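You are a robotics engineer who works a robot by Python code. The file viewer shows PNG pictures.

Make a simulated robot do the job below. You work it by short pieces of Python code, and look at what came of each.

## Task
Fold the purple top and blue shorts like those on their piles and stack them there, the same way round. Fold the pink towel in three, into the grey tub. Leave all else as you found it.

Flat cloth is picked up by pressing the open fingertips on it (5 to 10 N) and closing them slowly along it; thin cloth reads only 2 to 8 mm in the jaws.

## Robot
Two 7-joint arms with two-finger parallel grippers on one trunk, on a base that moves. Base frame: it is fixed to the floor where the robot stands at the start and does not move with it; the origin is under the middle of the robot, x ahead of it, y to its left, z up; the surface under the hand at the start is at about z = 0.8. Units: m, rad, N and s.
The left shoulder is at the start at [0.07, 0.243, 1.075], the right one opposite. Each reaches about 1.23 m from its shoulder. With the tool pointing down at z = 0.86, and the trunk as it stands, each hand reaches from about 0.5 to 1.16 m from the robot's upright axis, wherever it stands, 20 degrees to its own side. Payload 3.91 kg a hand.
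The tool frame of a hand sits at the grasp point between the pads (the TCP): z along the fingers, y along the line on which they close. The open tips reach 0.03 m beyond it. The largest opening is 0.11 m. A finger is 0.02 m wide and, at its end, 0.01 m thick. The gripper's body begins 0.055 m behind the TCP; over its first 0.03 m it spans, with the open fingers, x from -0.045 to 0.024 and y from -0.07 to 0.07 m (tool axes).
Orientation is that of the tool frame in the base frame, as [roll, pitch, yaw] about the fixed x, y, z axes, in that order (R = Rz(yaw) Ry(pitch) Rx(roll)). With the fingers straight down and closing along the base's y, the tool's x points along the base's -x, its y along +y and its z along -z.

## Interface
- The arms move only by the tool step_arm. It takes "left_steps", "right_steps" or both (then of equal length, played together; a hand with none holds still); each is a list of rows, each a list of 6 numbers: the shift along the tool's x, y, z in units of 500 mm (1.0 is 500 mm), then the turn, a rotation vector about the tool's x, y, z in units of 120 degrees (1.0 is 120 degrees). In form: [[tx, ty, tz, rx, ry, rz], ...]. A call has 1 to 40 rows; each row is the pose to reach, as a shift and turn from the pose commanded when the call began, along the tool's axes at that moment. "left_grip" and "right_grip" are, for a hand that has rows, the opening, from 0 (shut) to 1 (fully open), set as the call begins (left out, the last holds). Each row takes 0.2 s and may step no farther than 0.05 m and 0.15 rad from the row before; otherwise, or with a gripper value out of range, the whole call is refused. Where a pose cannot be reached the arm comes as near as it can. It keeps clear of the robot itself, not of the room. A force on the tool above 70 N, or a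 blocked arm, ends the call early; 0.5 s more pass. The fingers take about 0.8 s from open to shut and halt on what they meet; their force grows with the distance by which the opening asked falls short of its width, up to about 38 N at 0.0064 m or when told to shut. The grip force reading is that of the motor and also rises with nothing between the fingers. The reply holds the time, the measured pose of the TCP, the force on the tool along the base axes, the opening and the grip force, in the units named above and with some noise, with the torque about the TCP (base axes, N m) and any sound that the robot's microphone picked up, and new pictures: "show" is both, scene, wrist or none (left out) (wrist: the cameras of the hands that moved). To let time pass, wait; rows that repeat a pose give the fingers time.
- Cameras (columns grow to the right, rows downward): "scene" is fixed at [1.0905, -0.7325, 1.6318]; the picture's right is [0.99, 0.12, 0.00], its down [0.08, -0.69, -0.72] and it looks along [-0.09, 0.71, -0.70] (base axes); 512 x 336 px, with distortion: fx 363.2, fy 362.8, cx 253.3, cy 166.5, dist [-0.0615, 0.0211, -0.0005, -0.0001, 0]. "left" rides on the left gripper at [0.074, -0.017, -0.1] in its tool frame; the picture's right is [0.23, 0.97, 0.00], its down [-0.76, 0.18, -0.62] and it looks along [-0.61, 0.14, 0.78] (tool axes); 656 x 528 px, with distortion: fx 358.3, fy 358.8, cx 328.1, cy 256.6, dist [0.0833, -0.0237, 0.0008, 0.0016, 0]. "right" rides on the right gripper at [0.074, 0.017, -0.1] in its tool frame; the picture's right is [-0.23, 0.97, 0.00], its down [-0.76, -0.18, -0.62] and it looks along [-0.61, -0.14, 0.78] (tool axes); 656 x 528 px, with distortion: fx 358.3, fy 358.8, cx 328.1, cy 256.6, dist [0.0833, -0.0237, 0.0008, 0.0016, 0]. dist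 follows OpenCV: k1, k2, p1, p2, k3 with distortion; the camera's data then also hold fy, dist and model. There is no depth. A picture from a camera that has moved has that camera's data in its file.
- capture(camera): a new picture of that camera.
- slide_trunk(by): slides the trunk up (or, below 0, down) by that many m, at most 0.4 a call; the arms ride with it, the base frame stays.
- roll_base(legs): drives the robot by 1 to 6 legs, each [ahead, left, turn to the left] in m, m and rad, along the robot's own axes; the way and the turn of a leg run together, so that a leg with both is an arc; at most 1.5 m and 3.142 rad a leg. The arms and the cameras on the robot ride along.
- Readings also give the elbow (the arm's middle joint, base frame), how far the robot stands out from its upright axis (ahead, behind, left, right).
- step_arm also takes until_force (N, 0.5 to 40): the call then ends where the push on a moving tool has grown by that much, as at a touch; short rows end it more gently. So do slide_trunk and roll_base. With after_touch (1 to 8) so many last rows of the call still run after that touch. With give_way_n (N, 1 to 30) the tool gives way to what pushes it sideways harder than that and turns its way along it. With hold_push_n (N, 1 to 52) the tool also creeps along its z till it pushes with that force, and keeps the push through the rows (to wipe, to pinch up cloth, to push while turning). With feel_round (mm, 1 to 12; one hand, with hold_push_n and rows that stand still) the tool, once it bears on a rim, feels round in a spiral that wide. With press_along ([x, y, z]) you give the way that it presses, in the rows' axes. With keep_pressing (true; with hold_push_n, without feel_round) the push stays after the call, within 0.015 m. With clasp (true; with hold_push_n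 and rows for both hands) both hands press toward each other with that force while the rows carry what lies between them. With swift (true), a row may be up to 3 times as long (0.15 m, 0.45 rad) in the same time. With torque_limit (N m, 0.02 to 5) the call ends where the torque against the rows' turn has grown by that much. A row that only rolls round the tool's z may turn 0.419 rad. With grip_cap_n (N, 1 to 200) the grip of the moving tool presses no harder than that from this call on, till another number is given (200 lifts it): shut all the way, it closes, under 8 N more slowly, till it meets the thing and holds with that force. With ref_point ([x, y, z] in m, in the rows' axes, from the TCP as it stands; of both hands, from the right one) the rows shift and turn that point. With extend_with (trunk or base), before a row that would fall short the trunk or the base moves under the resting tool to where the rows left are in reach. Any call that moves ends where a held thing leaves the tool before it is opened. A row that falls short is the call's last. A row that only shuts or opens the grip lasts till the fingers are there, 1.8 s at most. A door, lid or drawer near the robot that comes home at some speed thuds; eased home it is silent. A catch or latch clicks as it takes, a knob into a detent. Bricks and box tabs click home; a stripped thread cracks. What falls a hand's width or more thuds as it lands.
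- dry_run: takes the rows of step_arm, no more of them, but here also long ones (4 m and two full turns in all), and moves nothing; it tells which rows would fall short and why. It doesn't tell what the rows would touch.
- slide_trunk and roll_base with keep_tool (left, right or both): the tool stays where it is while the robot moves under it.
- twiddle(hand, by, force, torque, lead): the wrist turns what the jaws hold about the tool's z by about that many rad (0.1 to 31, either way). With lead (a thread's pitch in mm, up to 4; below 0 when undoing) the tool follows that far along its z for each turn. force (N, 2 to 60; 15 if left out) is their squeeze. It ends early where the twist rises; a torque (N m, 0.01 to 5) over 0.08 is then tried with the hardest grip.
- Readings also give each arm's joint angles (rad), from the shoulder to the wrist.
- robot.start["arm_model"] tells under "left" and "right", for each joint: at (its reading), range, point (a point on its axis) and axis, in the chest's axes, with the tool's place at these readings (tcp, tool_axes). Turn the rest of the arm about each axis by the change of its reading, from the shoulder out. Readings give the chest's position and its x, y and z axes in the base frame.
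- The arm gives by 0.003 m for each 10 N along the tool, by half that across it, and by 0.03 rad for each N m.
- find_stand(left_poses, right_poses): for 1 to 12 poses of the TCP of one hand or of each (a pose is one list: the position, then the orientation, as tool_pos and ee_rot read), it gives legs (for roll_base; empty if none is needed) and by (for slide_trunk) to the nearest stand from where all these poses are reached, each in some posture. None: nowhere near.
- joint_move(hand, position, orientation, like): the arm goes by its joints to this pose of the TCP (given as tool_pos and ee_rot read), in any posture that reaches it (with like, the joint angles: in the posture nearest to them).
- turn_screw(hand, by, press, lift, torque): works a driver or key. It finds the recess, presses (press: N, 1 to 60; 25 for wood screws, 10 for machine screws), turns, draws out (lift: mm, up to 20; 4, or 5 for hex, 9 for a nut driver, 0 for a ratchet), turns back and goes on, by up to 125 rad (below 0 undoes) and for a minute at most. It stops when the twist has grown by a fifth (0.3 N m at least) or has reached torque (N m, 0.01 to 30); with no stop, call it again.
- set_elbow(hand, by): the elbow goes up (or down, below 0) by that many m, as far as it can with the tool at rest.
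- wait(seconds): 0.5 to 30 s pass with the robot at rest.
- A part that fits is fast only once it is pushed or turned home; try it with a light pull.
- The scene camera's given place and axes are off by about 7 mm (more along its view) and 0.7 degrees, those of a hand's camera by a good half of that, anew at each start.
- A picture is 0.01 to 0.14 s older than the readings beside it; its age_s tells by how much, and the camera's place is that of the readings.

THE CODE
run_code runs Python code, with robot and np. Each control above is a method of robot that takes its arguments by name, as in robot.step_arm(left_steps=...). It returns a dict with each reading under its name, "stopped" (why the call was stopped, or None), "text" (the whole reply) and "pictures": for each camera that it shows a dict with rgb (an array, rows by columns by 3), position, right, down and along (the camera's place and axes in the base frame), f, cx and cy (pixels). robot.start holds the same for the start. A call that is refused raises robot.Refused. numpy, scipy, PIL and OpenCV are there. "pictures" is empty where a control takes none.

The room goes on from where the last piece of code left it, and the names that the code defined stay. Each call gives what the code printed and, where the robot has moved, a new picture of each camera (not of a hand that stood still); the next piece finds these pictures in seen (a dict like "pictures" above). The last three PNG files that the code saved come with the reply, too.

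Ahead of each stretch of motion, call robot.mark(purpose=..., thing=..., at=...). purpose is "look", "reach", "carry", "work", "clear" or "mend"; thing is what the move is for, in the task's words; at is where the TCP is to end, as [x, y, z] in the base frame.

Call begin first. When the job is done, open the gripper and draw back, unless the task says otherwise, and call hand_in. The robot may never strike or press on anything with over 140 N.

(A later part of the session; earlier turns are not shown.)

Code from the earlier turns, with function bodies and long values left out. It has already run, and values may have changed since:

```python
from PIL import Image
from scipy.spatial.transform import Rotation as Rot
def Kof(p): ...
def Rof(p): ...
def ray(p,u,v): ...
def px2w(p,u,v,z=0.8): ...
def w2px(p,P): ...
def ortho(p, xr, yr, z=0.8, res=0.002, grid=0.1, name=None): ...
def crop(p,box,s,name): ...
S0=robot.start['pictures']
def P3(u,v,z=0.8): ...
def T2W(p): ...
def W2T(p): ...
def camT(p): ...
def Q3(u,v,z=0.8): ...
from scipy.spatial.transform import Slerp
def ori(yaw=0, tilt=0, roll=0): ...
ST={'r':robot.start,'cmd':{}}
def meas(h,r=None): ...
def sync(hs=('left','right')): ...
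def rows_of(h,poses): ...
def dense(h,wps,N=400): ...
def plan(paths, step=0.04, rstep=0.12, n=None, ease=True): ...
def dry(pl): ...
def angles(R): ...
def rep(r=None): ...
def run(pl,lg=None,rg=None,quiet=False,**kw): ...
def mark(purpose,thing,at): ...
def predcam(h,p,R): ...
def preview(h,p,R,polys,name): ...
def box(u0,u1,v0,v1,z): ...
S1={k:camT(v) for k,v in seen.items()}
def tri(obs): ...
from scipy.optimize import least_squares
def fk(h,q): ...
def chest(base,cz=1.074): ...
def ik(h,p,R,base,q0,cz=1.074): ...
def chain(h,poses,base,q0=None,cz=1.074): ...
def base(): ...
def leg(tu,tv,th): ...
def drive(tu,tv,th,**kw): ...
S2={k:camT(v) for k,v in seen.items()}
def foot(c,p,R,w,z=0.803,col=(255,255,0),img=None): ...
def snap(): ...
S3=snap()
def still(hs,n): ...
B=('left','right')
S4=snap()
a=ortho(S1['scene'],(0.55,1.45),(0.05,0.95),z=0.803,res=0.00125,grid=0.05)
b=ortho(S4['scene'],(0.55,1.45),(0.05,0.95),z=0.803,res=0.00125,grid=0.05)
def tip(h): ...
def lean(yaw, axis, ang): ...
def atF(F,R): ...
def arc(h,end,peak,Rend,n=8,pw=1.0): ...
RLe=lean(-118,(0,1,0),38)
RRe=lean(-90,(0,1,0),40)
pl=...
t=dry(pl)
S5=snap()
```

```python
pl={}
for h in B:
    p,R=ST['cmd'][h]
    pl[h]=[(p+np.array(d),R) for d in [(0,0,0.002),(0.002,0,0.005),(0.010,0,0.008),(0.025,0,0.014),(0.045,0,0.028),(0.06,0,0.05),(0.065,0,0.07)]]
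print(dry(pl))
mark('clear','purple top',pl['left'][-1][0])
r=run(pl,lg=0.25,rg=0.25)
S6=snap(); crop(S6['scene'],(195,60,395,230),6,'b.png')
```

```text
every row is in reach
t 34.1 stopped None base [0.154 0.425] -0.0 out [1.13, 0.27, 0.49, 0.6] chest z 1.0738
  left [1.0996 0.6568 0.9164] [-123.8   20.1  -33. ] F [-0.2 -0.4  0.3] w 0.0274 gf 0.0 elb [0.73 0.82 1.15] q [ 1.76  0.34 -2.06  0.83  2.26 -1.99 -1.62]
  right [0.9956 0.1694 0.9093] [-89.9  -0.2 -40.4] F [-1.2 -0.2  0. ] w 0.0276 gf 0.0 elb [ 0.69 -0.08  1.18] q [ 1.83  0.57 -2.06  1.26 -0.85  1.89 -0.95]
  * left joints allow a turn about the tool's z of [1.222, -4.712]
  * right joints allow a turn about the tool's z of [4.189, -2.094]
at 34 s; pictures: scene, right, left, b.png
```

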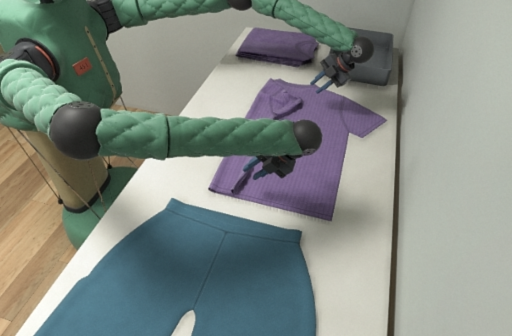

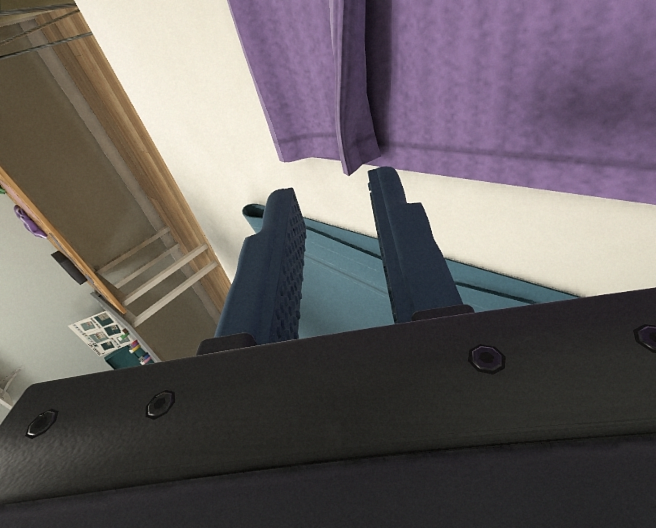

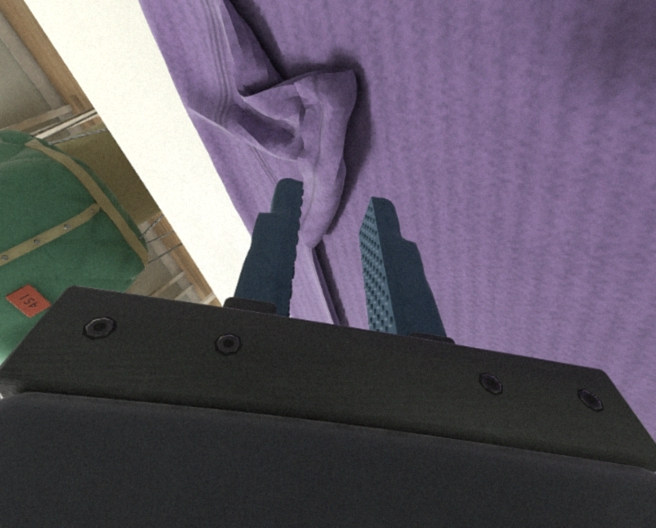

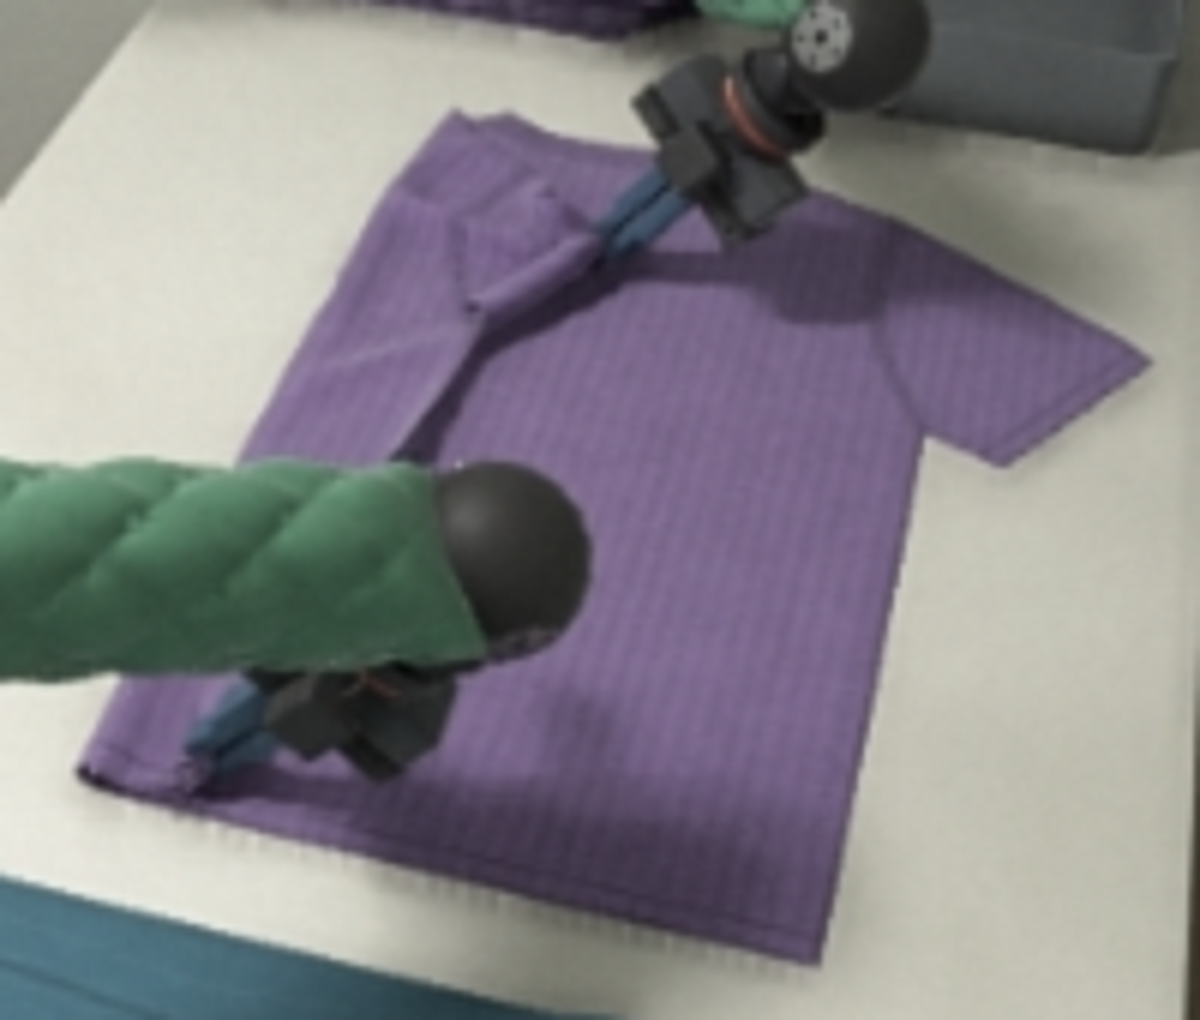

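```python
def cap(*cs):
    out={}
    for c in cs or('scene','left','right'):
        r=robot.capture(camera=c); out[c]=camT(r['pictures'][c])
    return out
S6=cap(); crop(S6['scene'],(195,60,395,230),6,'b.png')
crop(S6['left'],(150,0,420,330),4,'a.png'); crop(S6['right'],(220,0,440,220),4,'c.png')
```

```text
at 34 s; pictures: b.png, a.png, c.png
```

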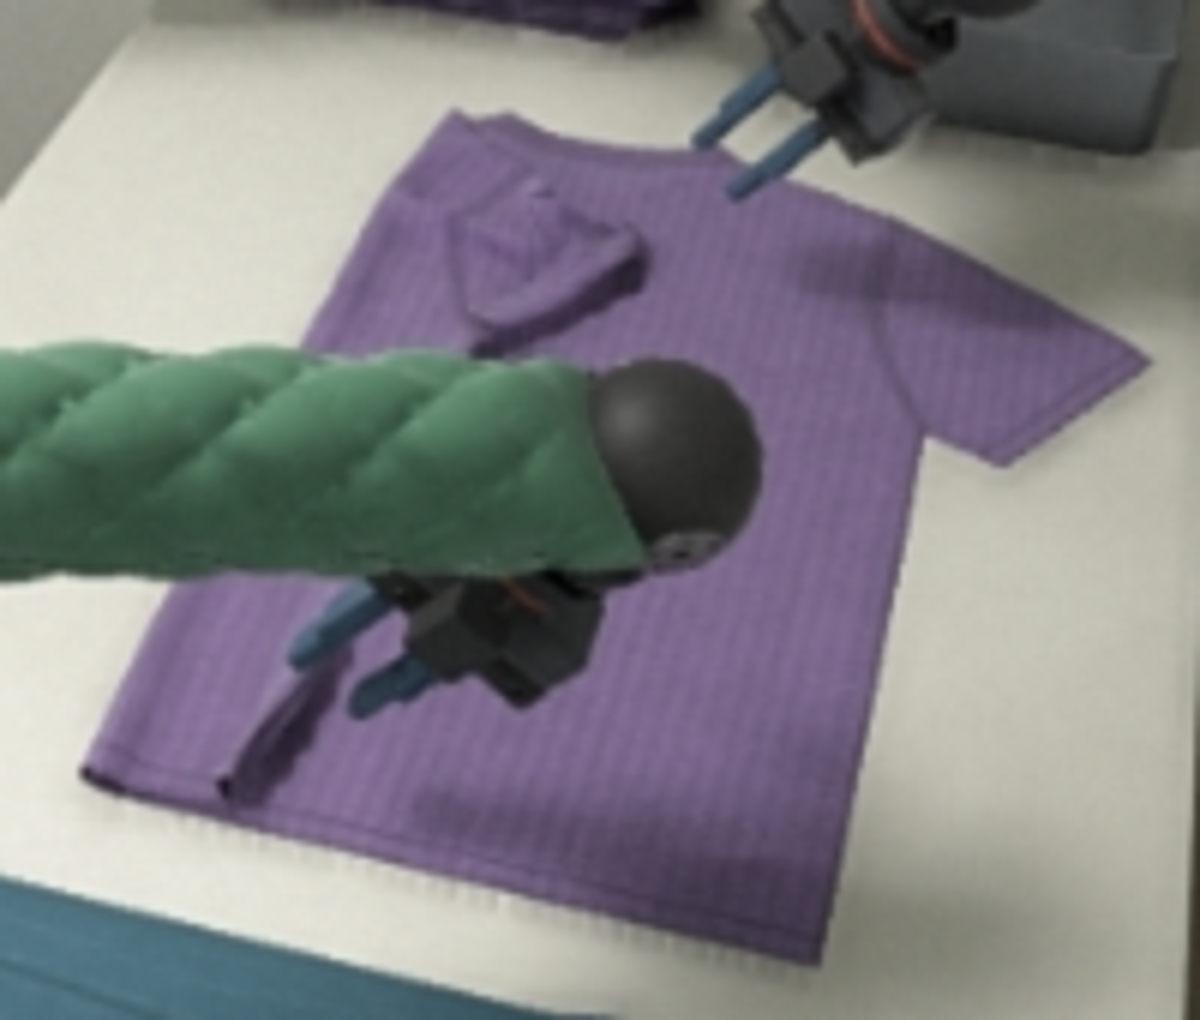

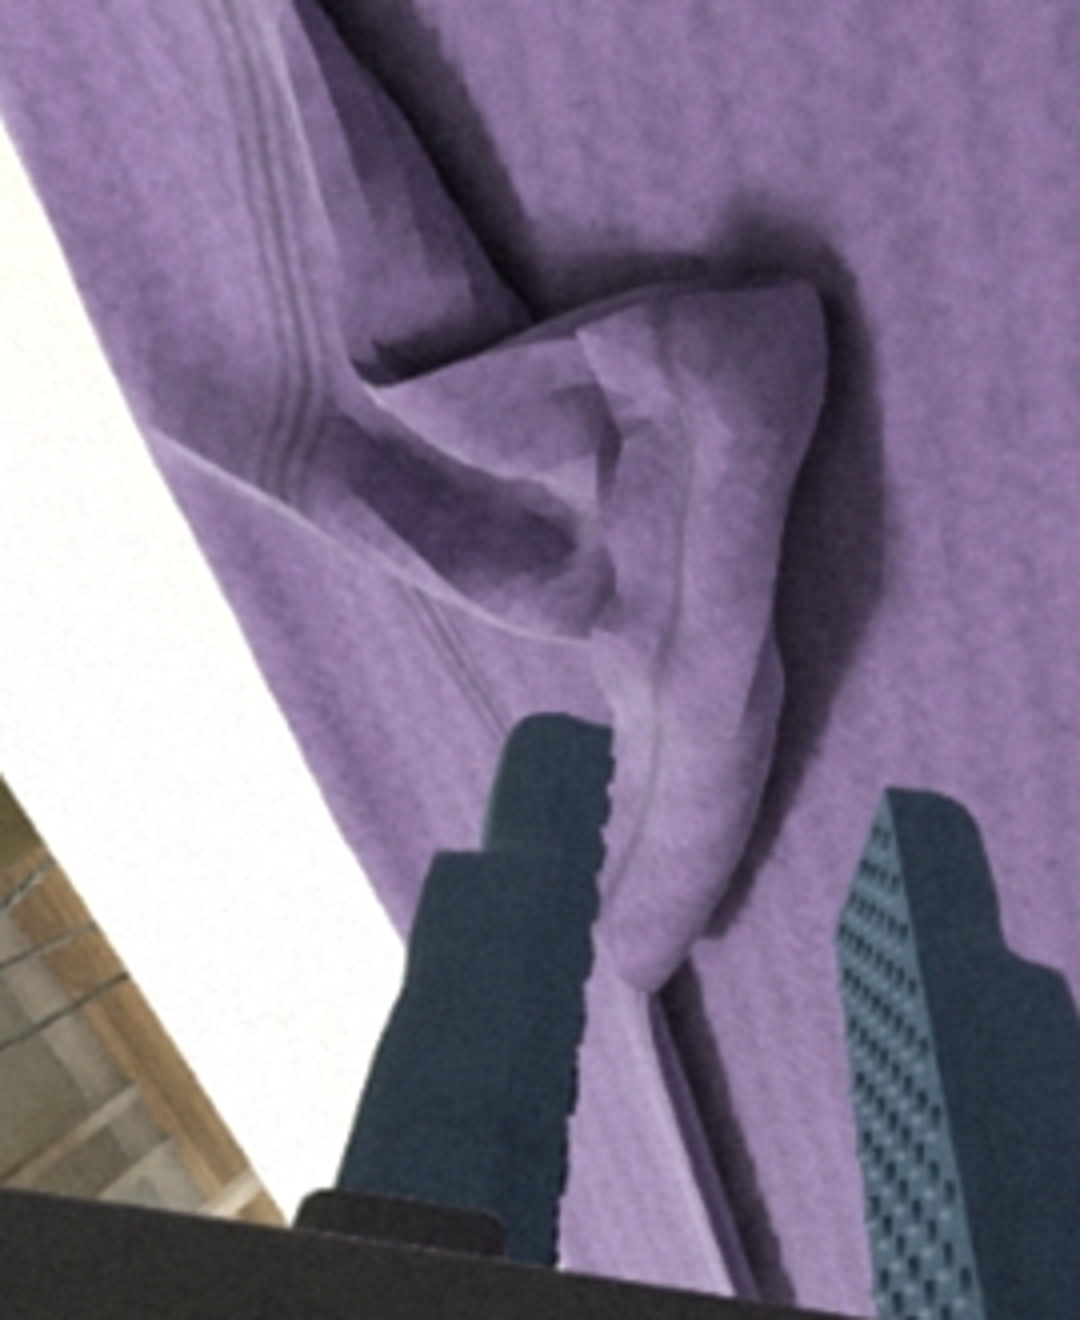

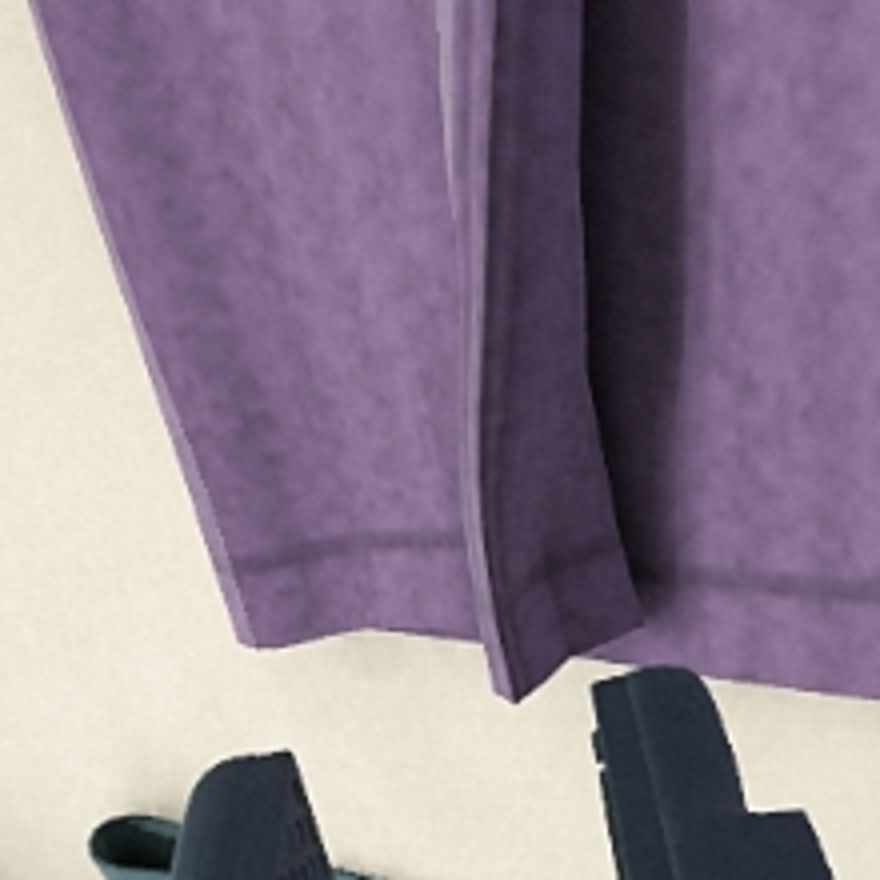

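```python
def cs(u,v,o=(195,60),s=6): return (o[0]+(u+.5)/s-.5,o[1]+(v+.5)/s-.5)
print('stub top',tri([(S6['right'],*cs(515,703,(220,0),4)),(S6['scene'],*cs(220,782))]))
print('stub base',tri([(S6['right'],*cs(645,625,(220,0),4)),(S6['scene'],*cs(240,803))]))
print('fold corner',tri([(S6['right'],*cs(245,645,(220,0),4)),(S6['scene'],*cs(80,770))]))
print('cuff outer',tri([(S6['left'],*cs(815,285,(150,0),4)),(S6['scene'],*cs(638,228))]))
print('cuff low',tri([(S6['left'],*cs(645,990,(150,0),4)),(S6['scene'],*cs(480,325))]))
print('pleat',tri([(S6['left'],*cs(375,385,(150,0),4)),(S6['scene'],*cs(540,180))]))
ortho(S6['left'],(0.8,1.15),(0.45,0.85),z=0.815,res=0.0005,grid=0.05,name='a.png')
ortho(S6['right'],(0.8,1.15),(0.1,0.35),z=0.812,res=0.0005,grid=0.05,name='b.png')
```

```text
stub top (array([0.92967477, 0.1440503 , 0.82510696]), [0.0034, 0.0034])
stub base (array([0.93945532, 0.1487644 , 0.8058281 ]), [0.0052, 0.0052])
fold corner (array([0.85442231, 0.14012292, 0.81462702]), [0.0025, 0.0025])
cuff outer (array([1.03699487, 0.68648602, 0.82142082]), [0.0114, 0.0114])
cuff low (array([0.96160778, 0.54728957, 0.82601532]), [0.0077, 0.0077])
pleat (array([0.966982  , 0.68500907, 0.8440445 ]), [0.0114, 0.0114])
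at 34 s; pictures: a.png, b.png
```

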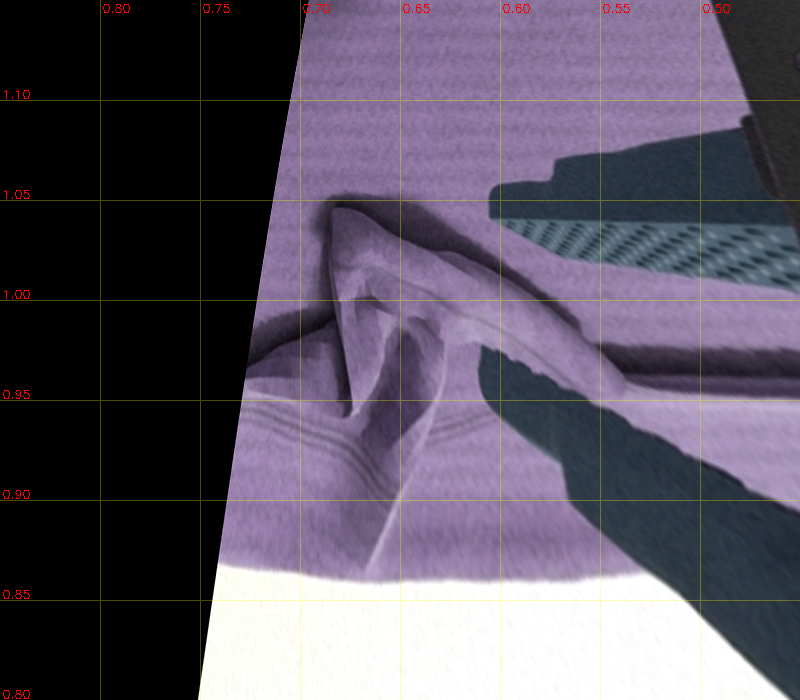

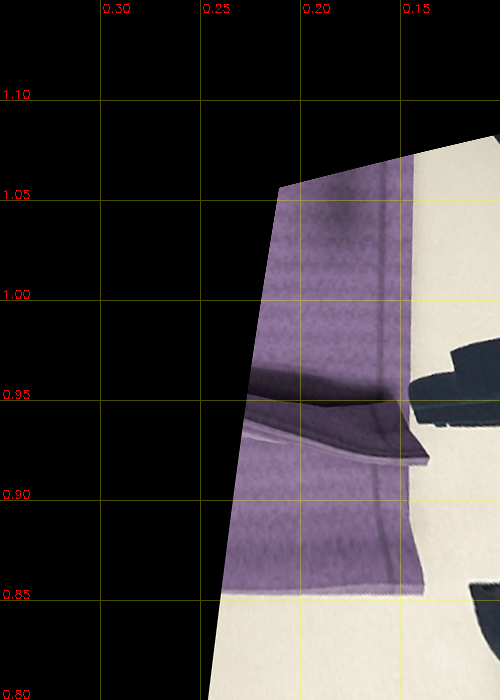

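```python
def b3(u,v): return ((u+.5)/3-.5,(v+.5)/3-.5)
S0T={k:camT(v) for k,v in S0.items()}
SC=S1['scene']
OBS={
 'hem':([('right',S2['right'],499,114),('right',S3['right'],290,199),('scene',SC,*b3(535,548))],0.803),
 'tip':([('left',S0T['left'],609,46),('left',S3['left'],297,16),('scene',SC,*b3(614,263))],0.804),
 'pit':([('left',S0T['left'],378,150),('left',S3['left'],320,301),('scene',SC,*b3(672,324))],0.804),
 'cuf':([('left',S0T['left'],384,87),('scene',SC,*b3(634,325))],0.804),
 'neck':([('left',S1['left'],154,166),('left',S2['left'],150,161),('scene',SC,*b3(855,235))],0.804),
 'tc':([('left',S1['left'],572,140),('left',S2['left'],570,134),('scene',SC,*b3(738,83))],0.800),
 'crotch':([('right',S0T['right'],354,286),('right',S1['right'],470,295),('right',S2['right'],319,296),('scene',SC,*b3(578,930))],0.805),
 'waist':([('right',S2['right'],451,145),('scene',SC,*b3(517,594))],0.808),
 'shem':([('right',S2['right'],131,185),('right',S1['right'],338,152)],0.806),
 'stub':([('right',S6['right'],*cs(515,703,(220,0),4)),('scene',SC,*cs(220,782))],None),
 'clow':([('left',S6['left'],*cs(645,990,(150,0),4)),('scene',SC,*cs(480,325))],None),
}
# fingertips seen by the scene camera in the last picture
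KNOWN=[]
for h,pp in(('left',[(697,146),(730,197)]),('right',[(294,662),(356,714)])):
    p,R=meas(h)
    for s,(u,v) in zip((-1,1),pp): KNOWN.append((p+R@np.array([0,s*0.018,0.03]),cs(u,v)))
for X,uv in KNOWN: print(w2px(SC,X).round(1),np.round(uv,1))
def adj(c,d):
    q=dict(c); M=Rof(c); q['position']=np.array(c['position'])+M.T@d[:3]
    q['right'],q['down'],q['along']=Rot.from_rotvec(d[3:]).as_matrix()@M; return q
names=list(OBS); X0=np.array([tri([o[1:] for o in OBS[n][0]])[0] for n in names])
def res(x):
    D=dict(scene=x[:6],left=x[6:12],right=x[12:18]); X=x[18:].reshape(-1,3); r=[]
    for n,P in zip(names,X):
        for k,c,u,v in OBS[n][0]: r+=list((w2px(adj(c,D[k]),P)[0]-[u,v])/(0.6 if k=='scene' else 2.0))
        if OBS[n][1]: r.append((P[2]-OBS[n][1])/0.002)
    for P,uv in KNOWN: r+=list((w2px(adj(SC,D['scene']),P)[0]-uv)/1.0)
    r+=list(x[:3]/[0.005,0.005,0.009])+list(x[3:6]/0.008)
    for o in(6,12): r+=list(x[o:o+3]/0.003)+list(x[o+3:o+6]/0.005)
    return np.array(r)
s=least_squares(res,np.r_[np.zeros(18),X0.ravel()]); print(s.cost,len(s.fun),s.x[:18].reshape(3,6).round(4))
for n,P in zip(names,s.x[18:].reshape(-1,3)): print(n,P.round(4))
print(s.fun.round(1))
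DC=dict(scene=s.x[:6],left=s.x[6:12],right=s.x[12:18])
```

```text
[[312.   85.9]] [310.8  83.9]
[[317.3  93.8]] [316.2  92.4]
[[244.6 169.9]] [243.6 169.9]
[[253.8 177.5]] [253.9 178.6]
11.711243596462218 93 [[-0.0024 -0.0035  0.0045  0.0059 -0.0041 -0.0065]
 [-0.0006 -0.0005 -0.0026 -0.0025  0.0016  0.0019]
 [-0.0024  0.0001  0.0008  0.0024  0.0018 -0.0026]]
hem [0.7509 0.1453 0.8032]
tip [0.6264 0.6743 0.804 ]
pit [0.7536 0.5595 0.804 ]
cuf [0.7088 0.5408 0.8047]
neck [0.9319 0.8473 0.8028]
tc [0.6146 1.304  0.8002]
crotch [ 0.9561 -0.219   0.8042]
waist [0.7642 0.0779 0.8084]
shem [ 0.6349 -0.4029  0.8063]
stub [0.9303 0.1431 0.8258]
clow [0.9639 0.5472 0.8229]
[-0.   0.6  0.  -0.3 -0.6 -0.   0.1  0.2 -0.   0.1  0.1 -0.3  0.2 -0.
 -0.1 -0.5  0.6  0.3 -0.4  0.1  0.   0.2  0.1 -0.1  0.7  0.4  0.1 -0.2
 -0.5  0.4 -0.2 -0.6 -0.6  0.3 -0.6 -0.2  0.1  0.7 -0.   0.1 -0.2  0.2
 -0.6 -0.   0.   0.3 -0.  -0.5 -0.4  0.7 -0.  -0.2  0.5  0.2  0.4 -0.1
 -0.4 -0.1  0.2 -0.3 -0.   0.3  0.4 -1.5 -0.   1.2  1.5  0.1  0.1 -0.
 -0.5  0.4 -0.9 -0.7 -1.9 -0.5 -0.7  0.5  0.7 -0.5 -0.8 -0.2 -0.2 -0.9
 -0.5  0.3  0.4 -0.8  0.   0.3  0.5  0.4 -0.5]
at 34 s; pictures: none, as the robot has not moved
```

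```python
def fix(k,c): return adj(c,DC[k])
def snap(): return {k:fix(k,camT(v)) for k,v in seen.items()}
def cap(*cs_):
    out={}
    for c in cs_ or('scene','left','right'):
        r=robot.capture(camera=c); out[c]=fix(c,camT(r['pictures'][c]))
    return out
S6=cap()
print('cuff outer',tri([(S6['left'],*cs(815,285,(150,0),4)),(S6['scene'],*cs(638,228))]))
print('cuff low',tri([(S6['left'],*cs(645,990,(150,0),4)),(S6['scene'],*cs(480,325))]))
print('pleat',tri([(S6['left'],*cs(375,385,(150,0),4)),(S6['scene'],*cs(540,180))]))
print('tipcorner',tri([(S6['left'],*cs(580,332,(150,0),4)),(S6['scene'],*cs(595,218))]))
ortho(S6['scene'],(0.8,1.4),(0.05,0.9),z=0.806,res=0.0007,grid=0.05,name='a.png')
for k,c in(('left',S1['left']),):
    ortho(fix(k,c),(0.6,1.1),(0.9,1.35),z=0.84,res=0.0007,grid=0.05,name='b.png')
P=fix('left',S1['left']);Q=fix('scene',SC)
print('pile left fold corner',tri([(P,499,163),(Q,225+232/8,15+101/8)]))
print('pile neck R',tri([(P,190+237/4,10+1050/4),(Q,225+712/8,15+342/8)]))
print('pile neck L',tri([(P,190+540/4,10+1175/4),(Q,225+748/8,15+228/8)]))
print('pile shoulder R',tri([(P,190+115/4,10+945/4),(Q,225+628/8,15+368/8)]))
print('pile collar low',tri([(P,190+500/4,10+965/4),(Q,225+568/8,15+250/8)]))
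```

```text
cuff outer (array([1.03862976, 0.68716111, 0.81682291]), [0.0068, 0.0068])
cuff low (array([0.96329768, 0.54737538, 0.82333103]), [0.0035, 0.0035])
pleat (array([0.96956525, 0.68584836, 0.84117986]), [0.0063, 0.0063])
tipcorner (array([1.00580814, 0.68544382, 0.82366566]), [0.0017, 0.0017])
pile left fold corner (array([0.68062741, 1.22586357, 0.83831674]), [0.0016, 0.0016])
pile neck R (array([1.02904369, 1.03190622, 0.81974295]), [0.0009, 0.0009])
pile neck L (array([1.02628288, 1.17776816, 0.82178956]), [0.0002, 0.0002])
pile shoulder R (array([0.99186743, 0.96791336, 0.83123578]), [0.0023, 0.0023])
pile collar low (array([0.92835308, 1.10076901, 0.82895335]), [0.0005, 0.0005])
at 34 s; pictures: a.png, b.png
```

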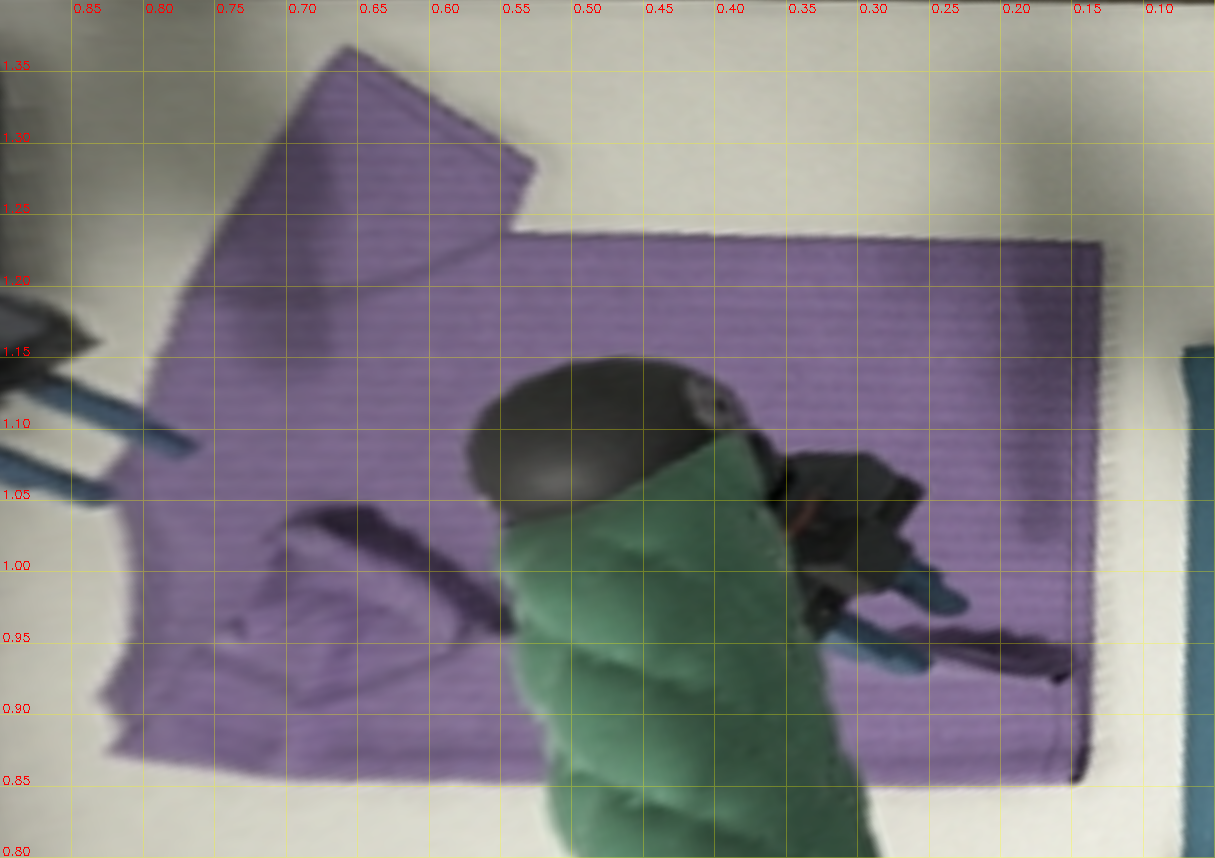

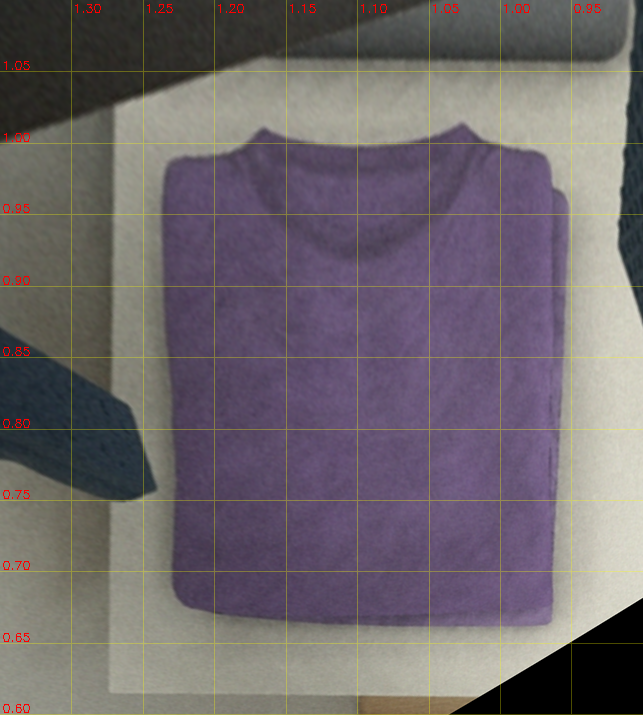

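```python
Rb=ori(-30,-20); Rr=ST['cmd']['right'][1]
pl=plan({'left':[((0.985,0.67,0.905),ori(-50,-15,-5)),((0.935,0.675,0.865),Rb),((0.945,0.672,0.847),Rb),((1.0,0.658,0.845),Rb),((1.10,0.632,0.842),Rb),((1.125,0.627,0.885),Rb)],
 'right':[((0.925,0.175,0.897),Rr),((0.895,0.175,0.867),Rr),((0.905,0.175,0.851),Rr),((0.94,0.172,0.8475),Rr),((0.985,0.17,0.846),Rr),((1.01,0.17,0.89),Rr)]},step=0.025,rstep=0.13)
t=dry(pl); print(len(pl['left']),t)
if 'fall short' not in t:
    mark('mend','purple top',pl['left'][-1][0])
    r=run(pl,lg=0.45,rg=0.25)
    S7=cap('scene'); crop(S7['scene'],(195,60,395,230),6,'b.png')
```

```text
25 every row is in reach
t 39.7 stopped None base [0.154 0.425] -0.0 out [1.09, 0.27, 0.49, 0.59] chest z 1.0738
  left [1.1255 0.6267 0.881 ] [-29.9 -20.3  -0. ] F [-0.5 -0.1  0.2] w 0.0496 gf 0.0 elb [0.73 0.82 1.18] q [ 1.8   0.33 -2.1   0.99  2.01 -1.67  0.02]
  right [1.0095 0.1706 0.8863] [-89.9  -0.2 -40.4] F [-1.  -0.1 -0.1] w 0.0276 gf 0.0 elb [ 0.7  -0.07  1.16] q [ 1.79  0.54 -2.05  1.21 -0.87  1.88 -0.98]
  * left joints allow a turn about the tool's z of [2.967, -3.142]
  * right joints allow a turn about the tool's z of [4.189, -2.094]
at 40 s; pictures: scene, right, left, b.png
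```

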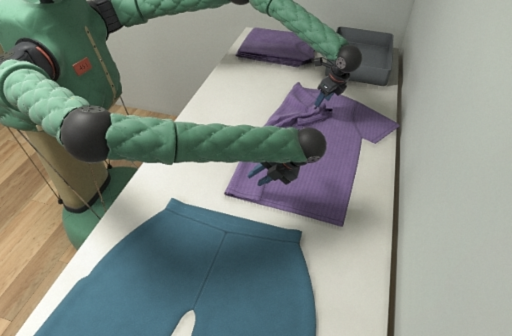

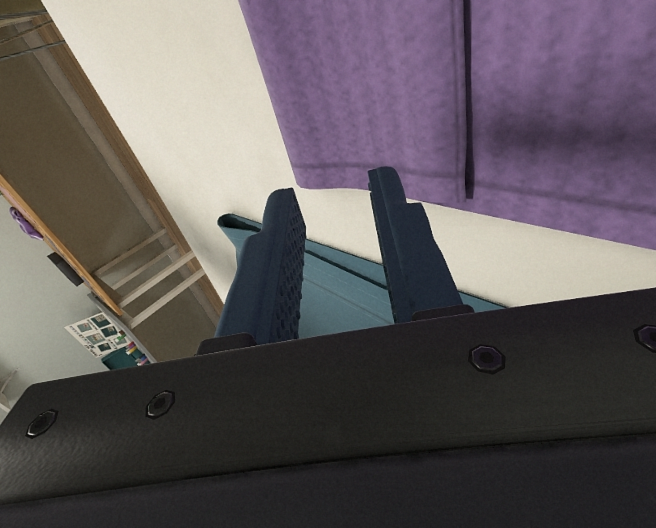

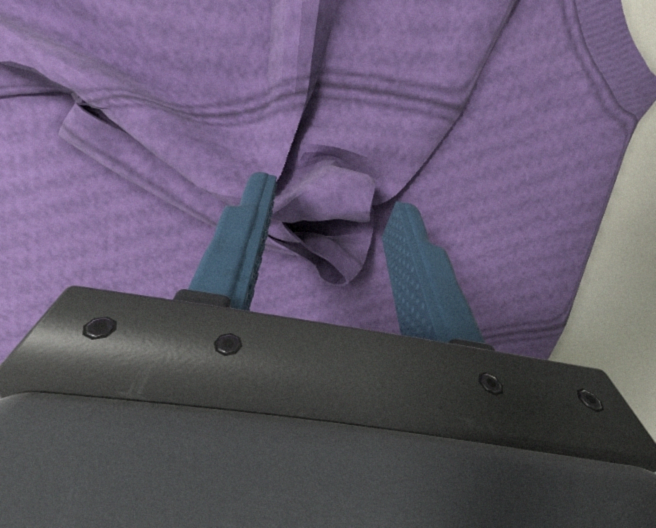

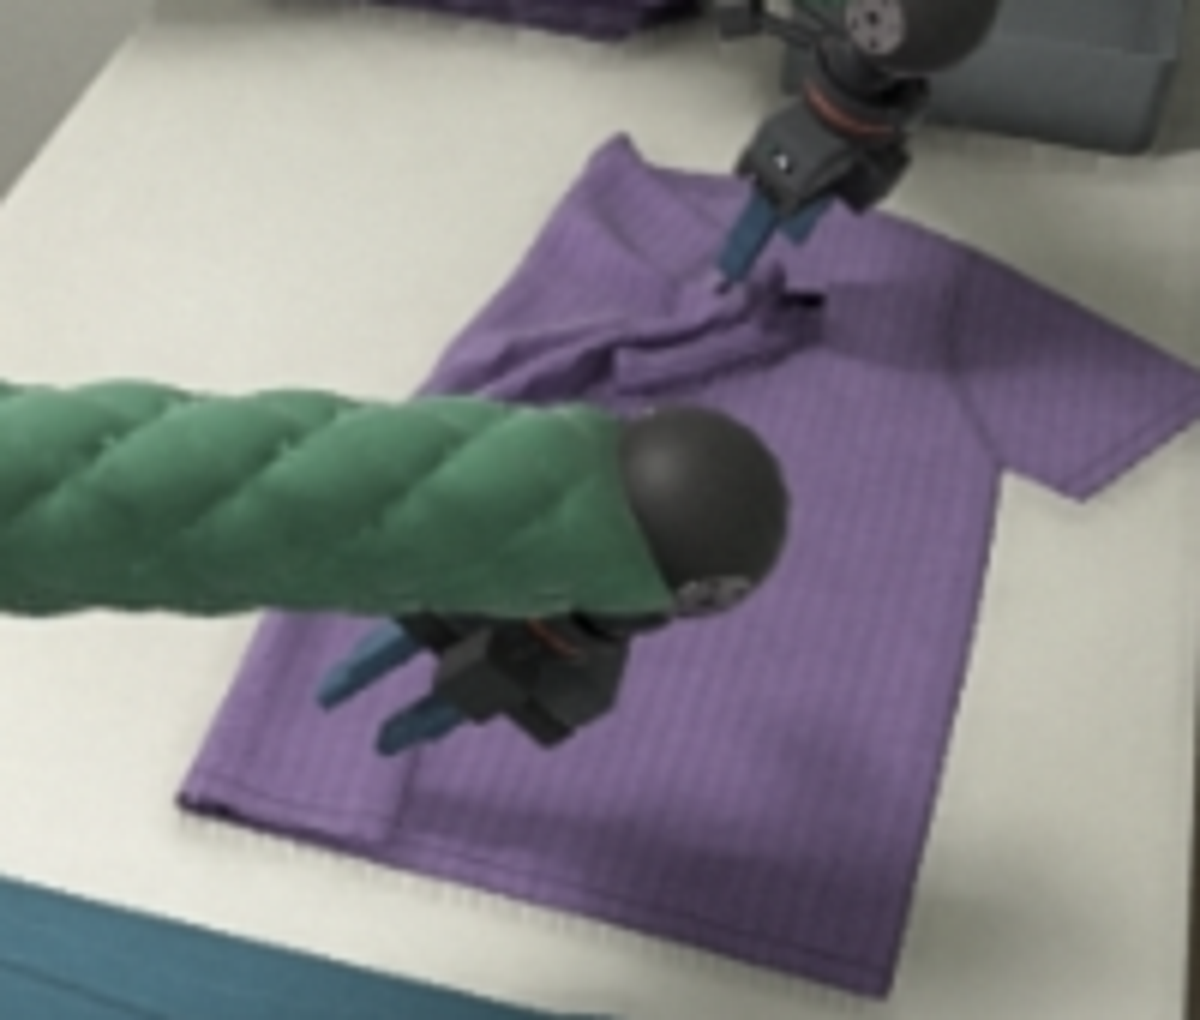

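```python
S7=cap()
ortho(S7['scene'],(0.8,1.45),(0.05,0.9),z=0.806,res=0.0007,grid=0.05,name='a.png')
ortho(S7['left'],(0.85,1.25),(0.45,0.9),z=0.812,res=0.0005,grid=0.05,name='b.png')
crop(S7['left'],(0,0,656,350),2,'c.png')
```

```text
at 40 s; pictures: a.png, b.png, c.png
```

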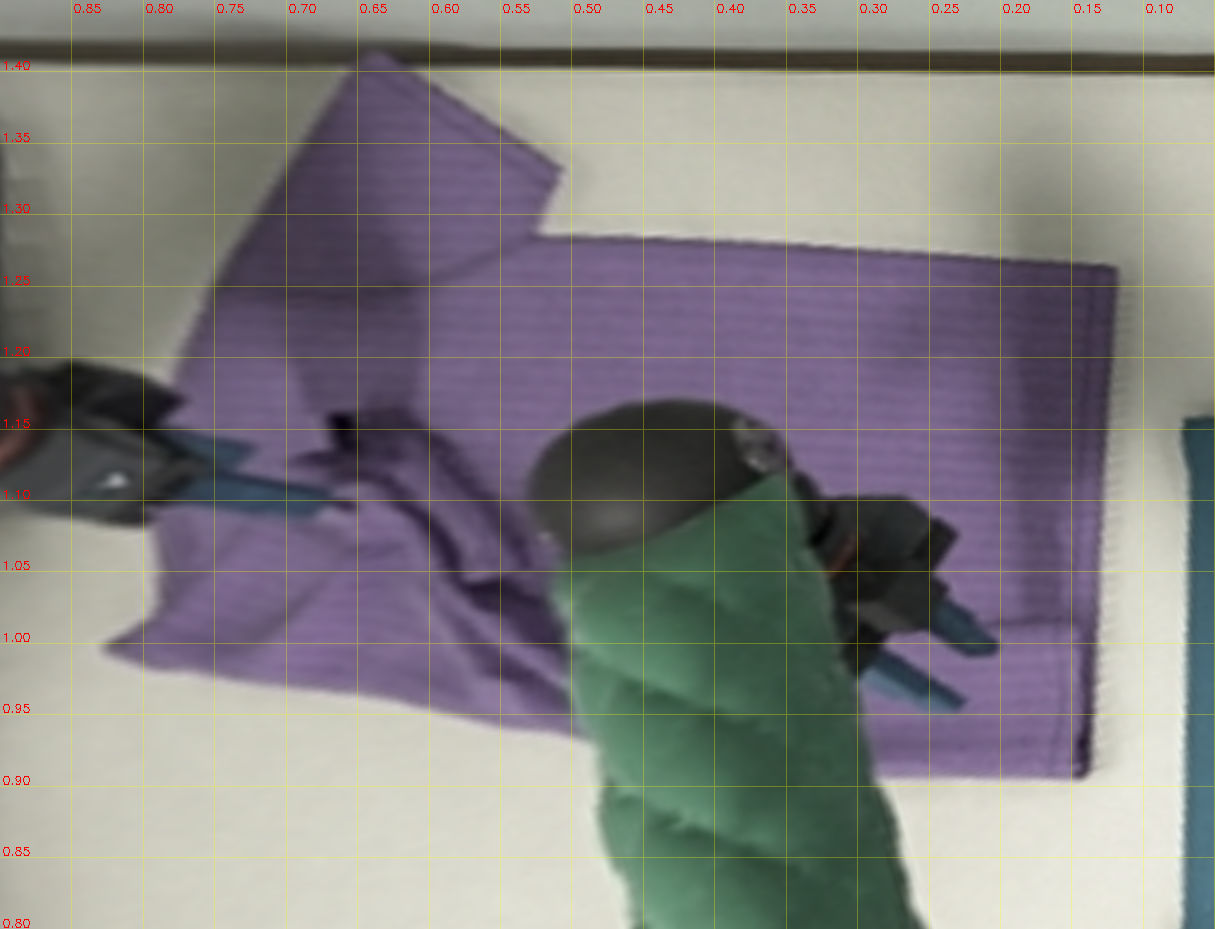

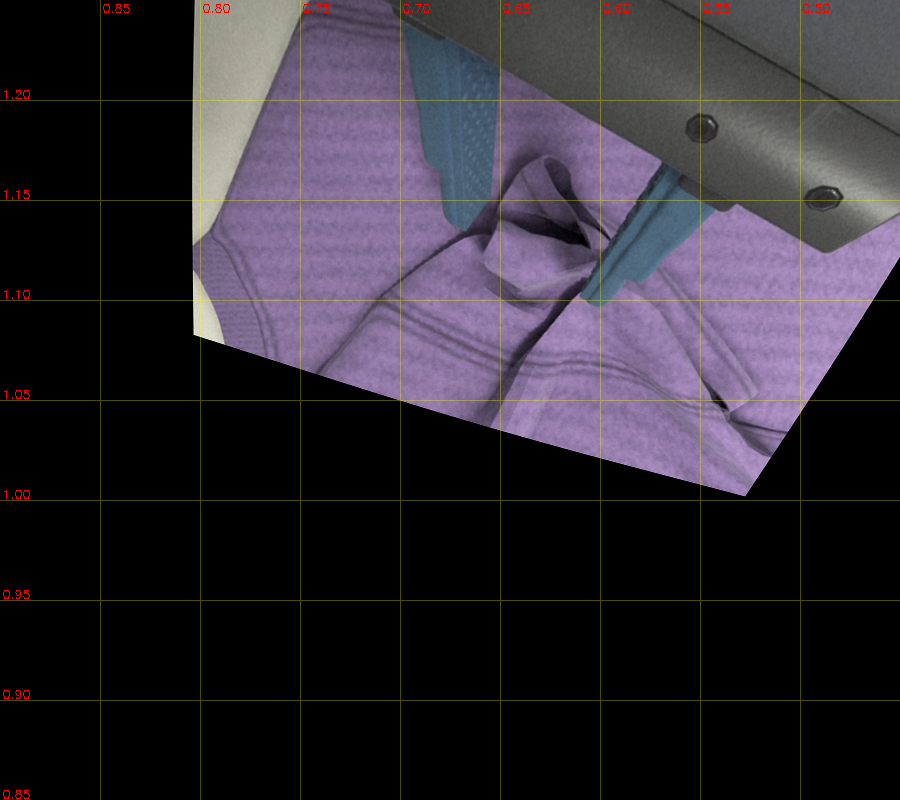

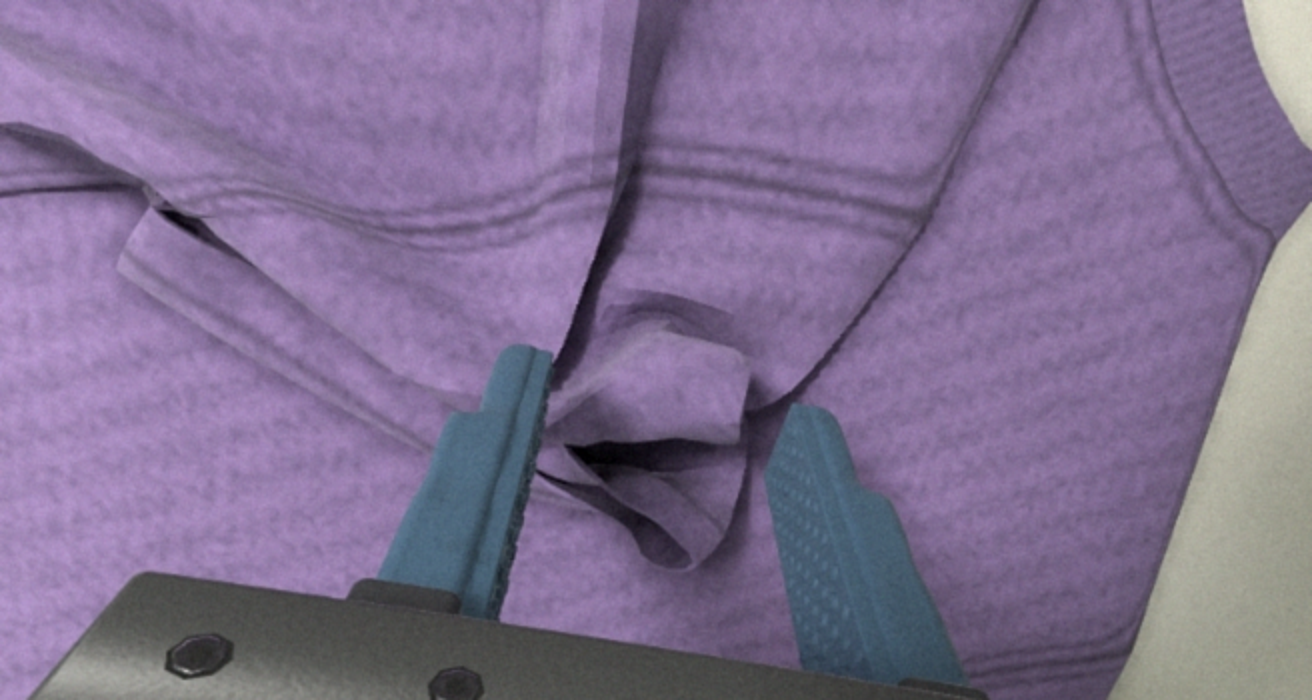

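```python
ortho(S7['right'],(0.85,1.2),(0.08,0.33),z=0.806,res=0.0004,grid=0.05,name='a.png')
crop(S7['scene'],(255,75,345,135),14,'b.png')
crop(S7['scene'],(215,170,355,232),9,'c.png')
```

```text
at 40 s; pictures: a.png, b.png, c.png
```

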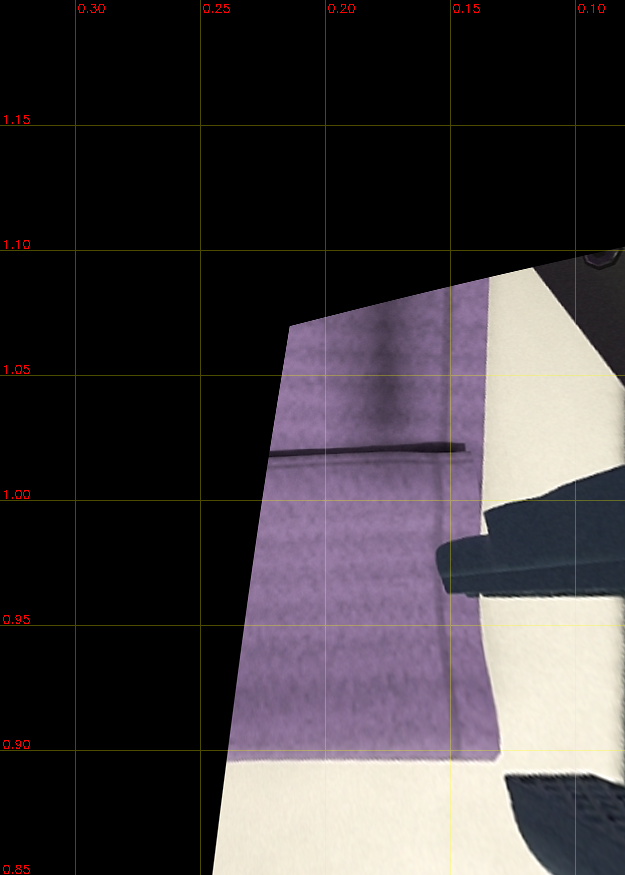

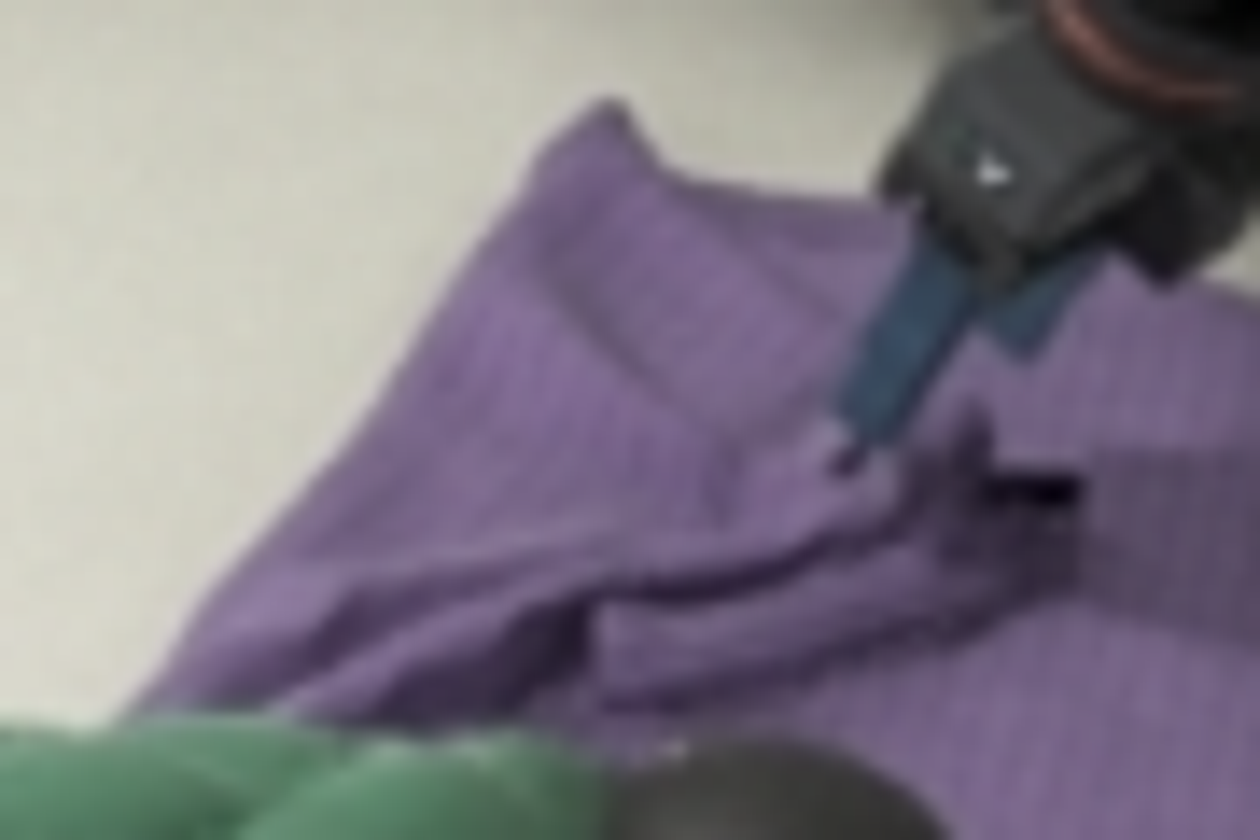

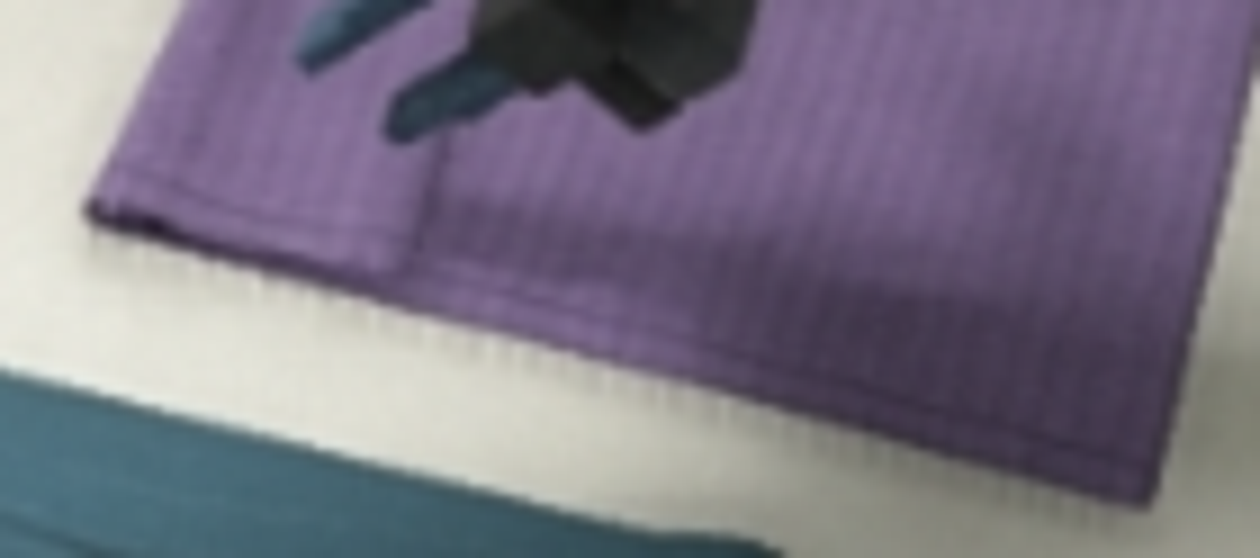

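```python
pl=plan({'left':[((1.152,0.622,0.895),ori(-145))]},rstep=0.14)
t=dry(pl); print(len(pl['left']),t)
if 'fall short' not in t:
    mark('mend','purple top',(1.152,0.622,0.845))
    r=run(pl,lg=0.32)
    S8=cap(); crop(S8['left'],(128,0,528,340),3,'a.png')
```

```text
17 every row is in reach
t 44.0 stopped None base [0.154 0.425] -0.0 out [1.08, 0.27, 0.55, 0.59] chest z 1.0742
  left [1.1518 0.6234 0.8954] [-1.45e+02 -2.00e-01  1.00e-01] F [-0.3  0.   0.4] w 0.0356 gf 0.0 elb [0.71 0.88 1.16] q [ 1.76  0.47 -1.9   1.13  1.82 -1.42 -1.91]
  right [1.0093 0.1711 0.8865] [-89.9  -0.3 -40.3] F [-1.4 -0.3  0. ] w 0.0276 gf 0.0 elb [ 0.7  -0.07  1.16] q [ 1.79  0.54 -2.05  1.21 -0.87  1.88 -0.98]
  * left joints allow a turn about the tool's z of [1.047, -5.061]
at 44 s; pictures: scene, left, a.png
```

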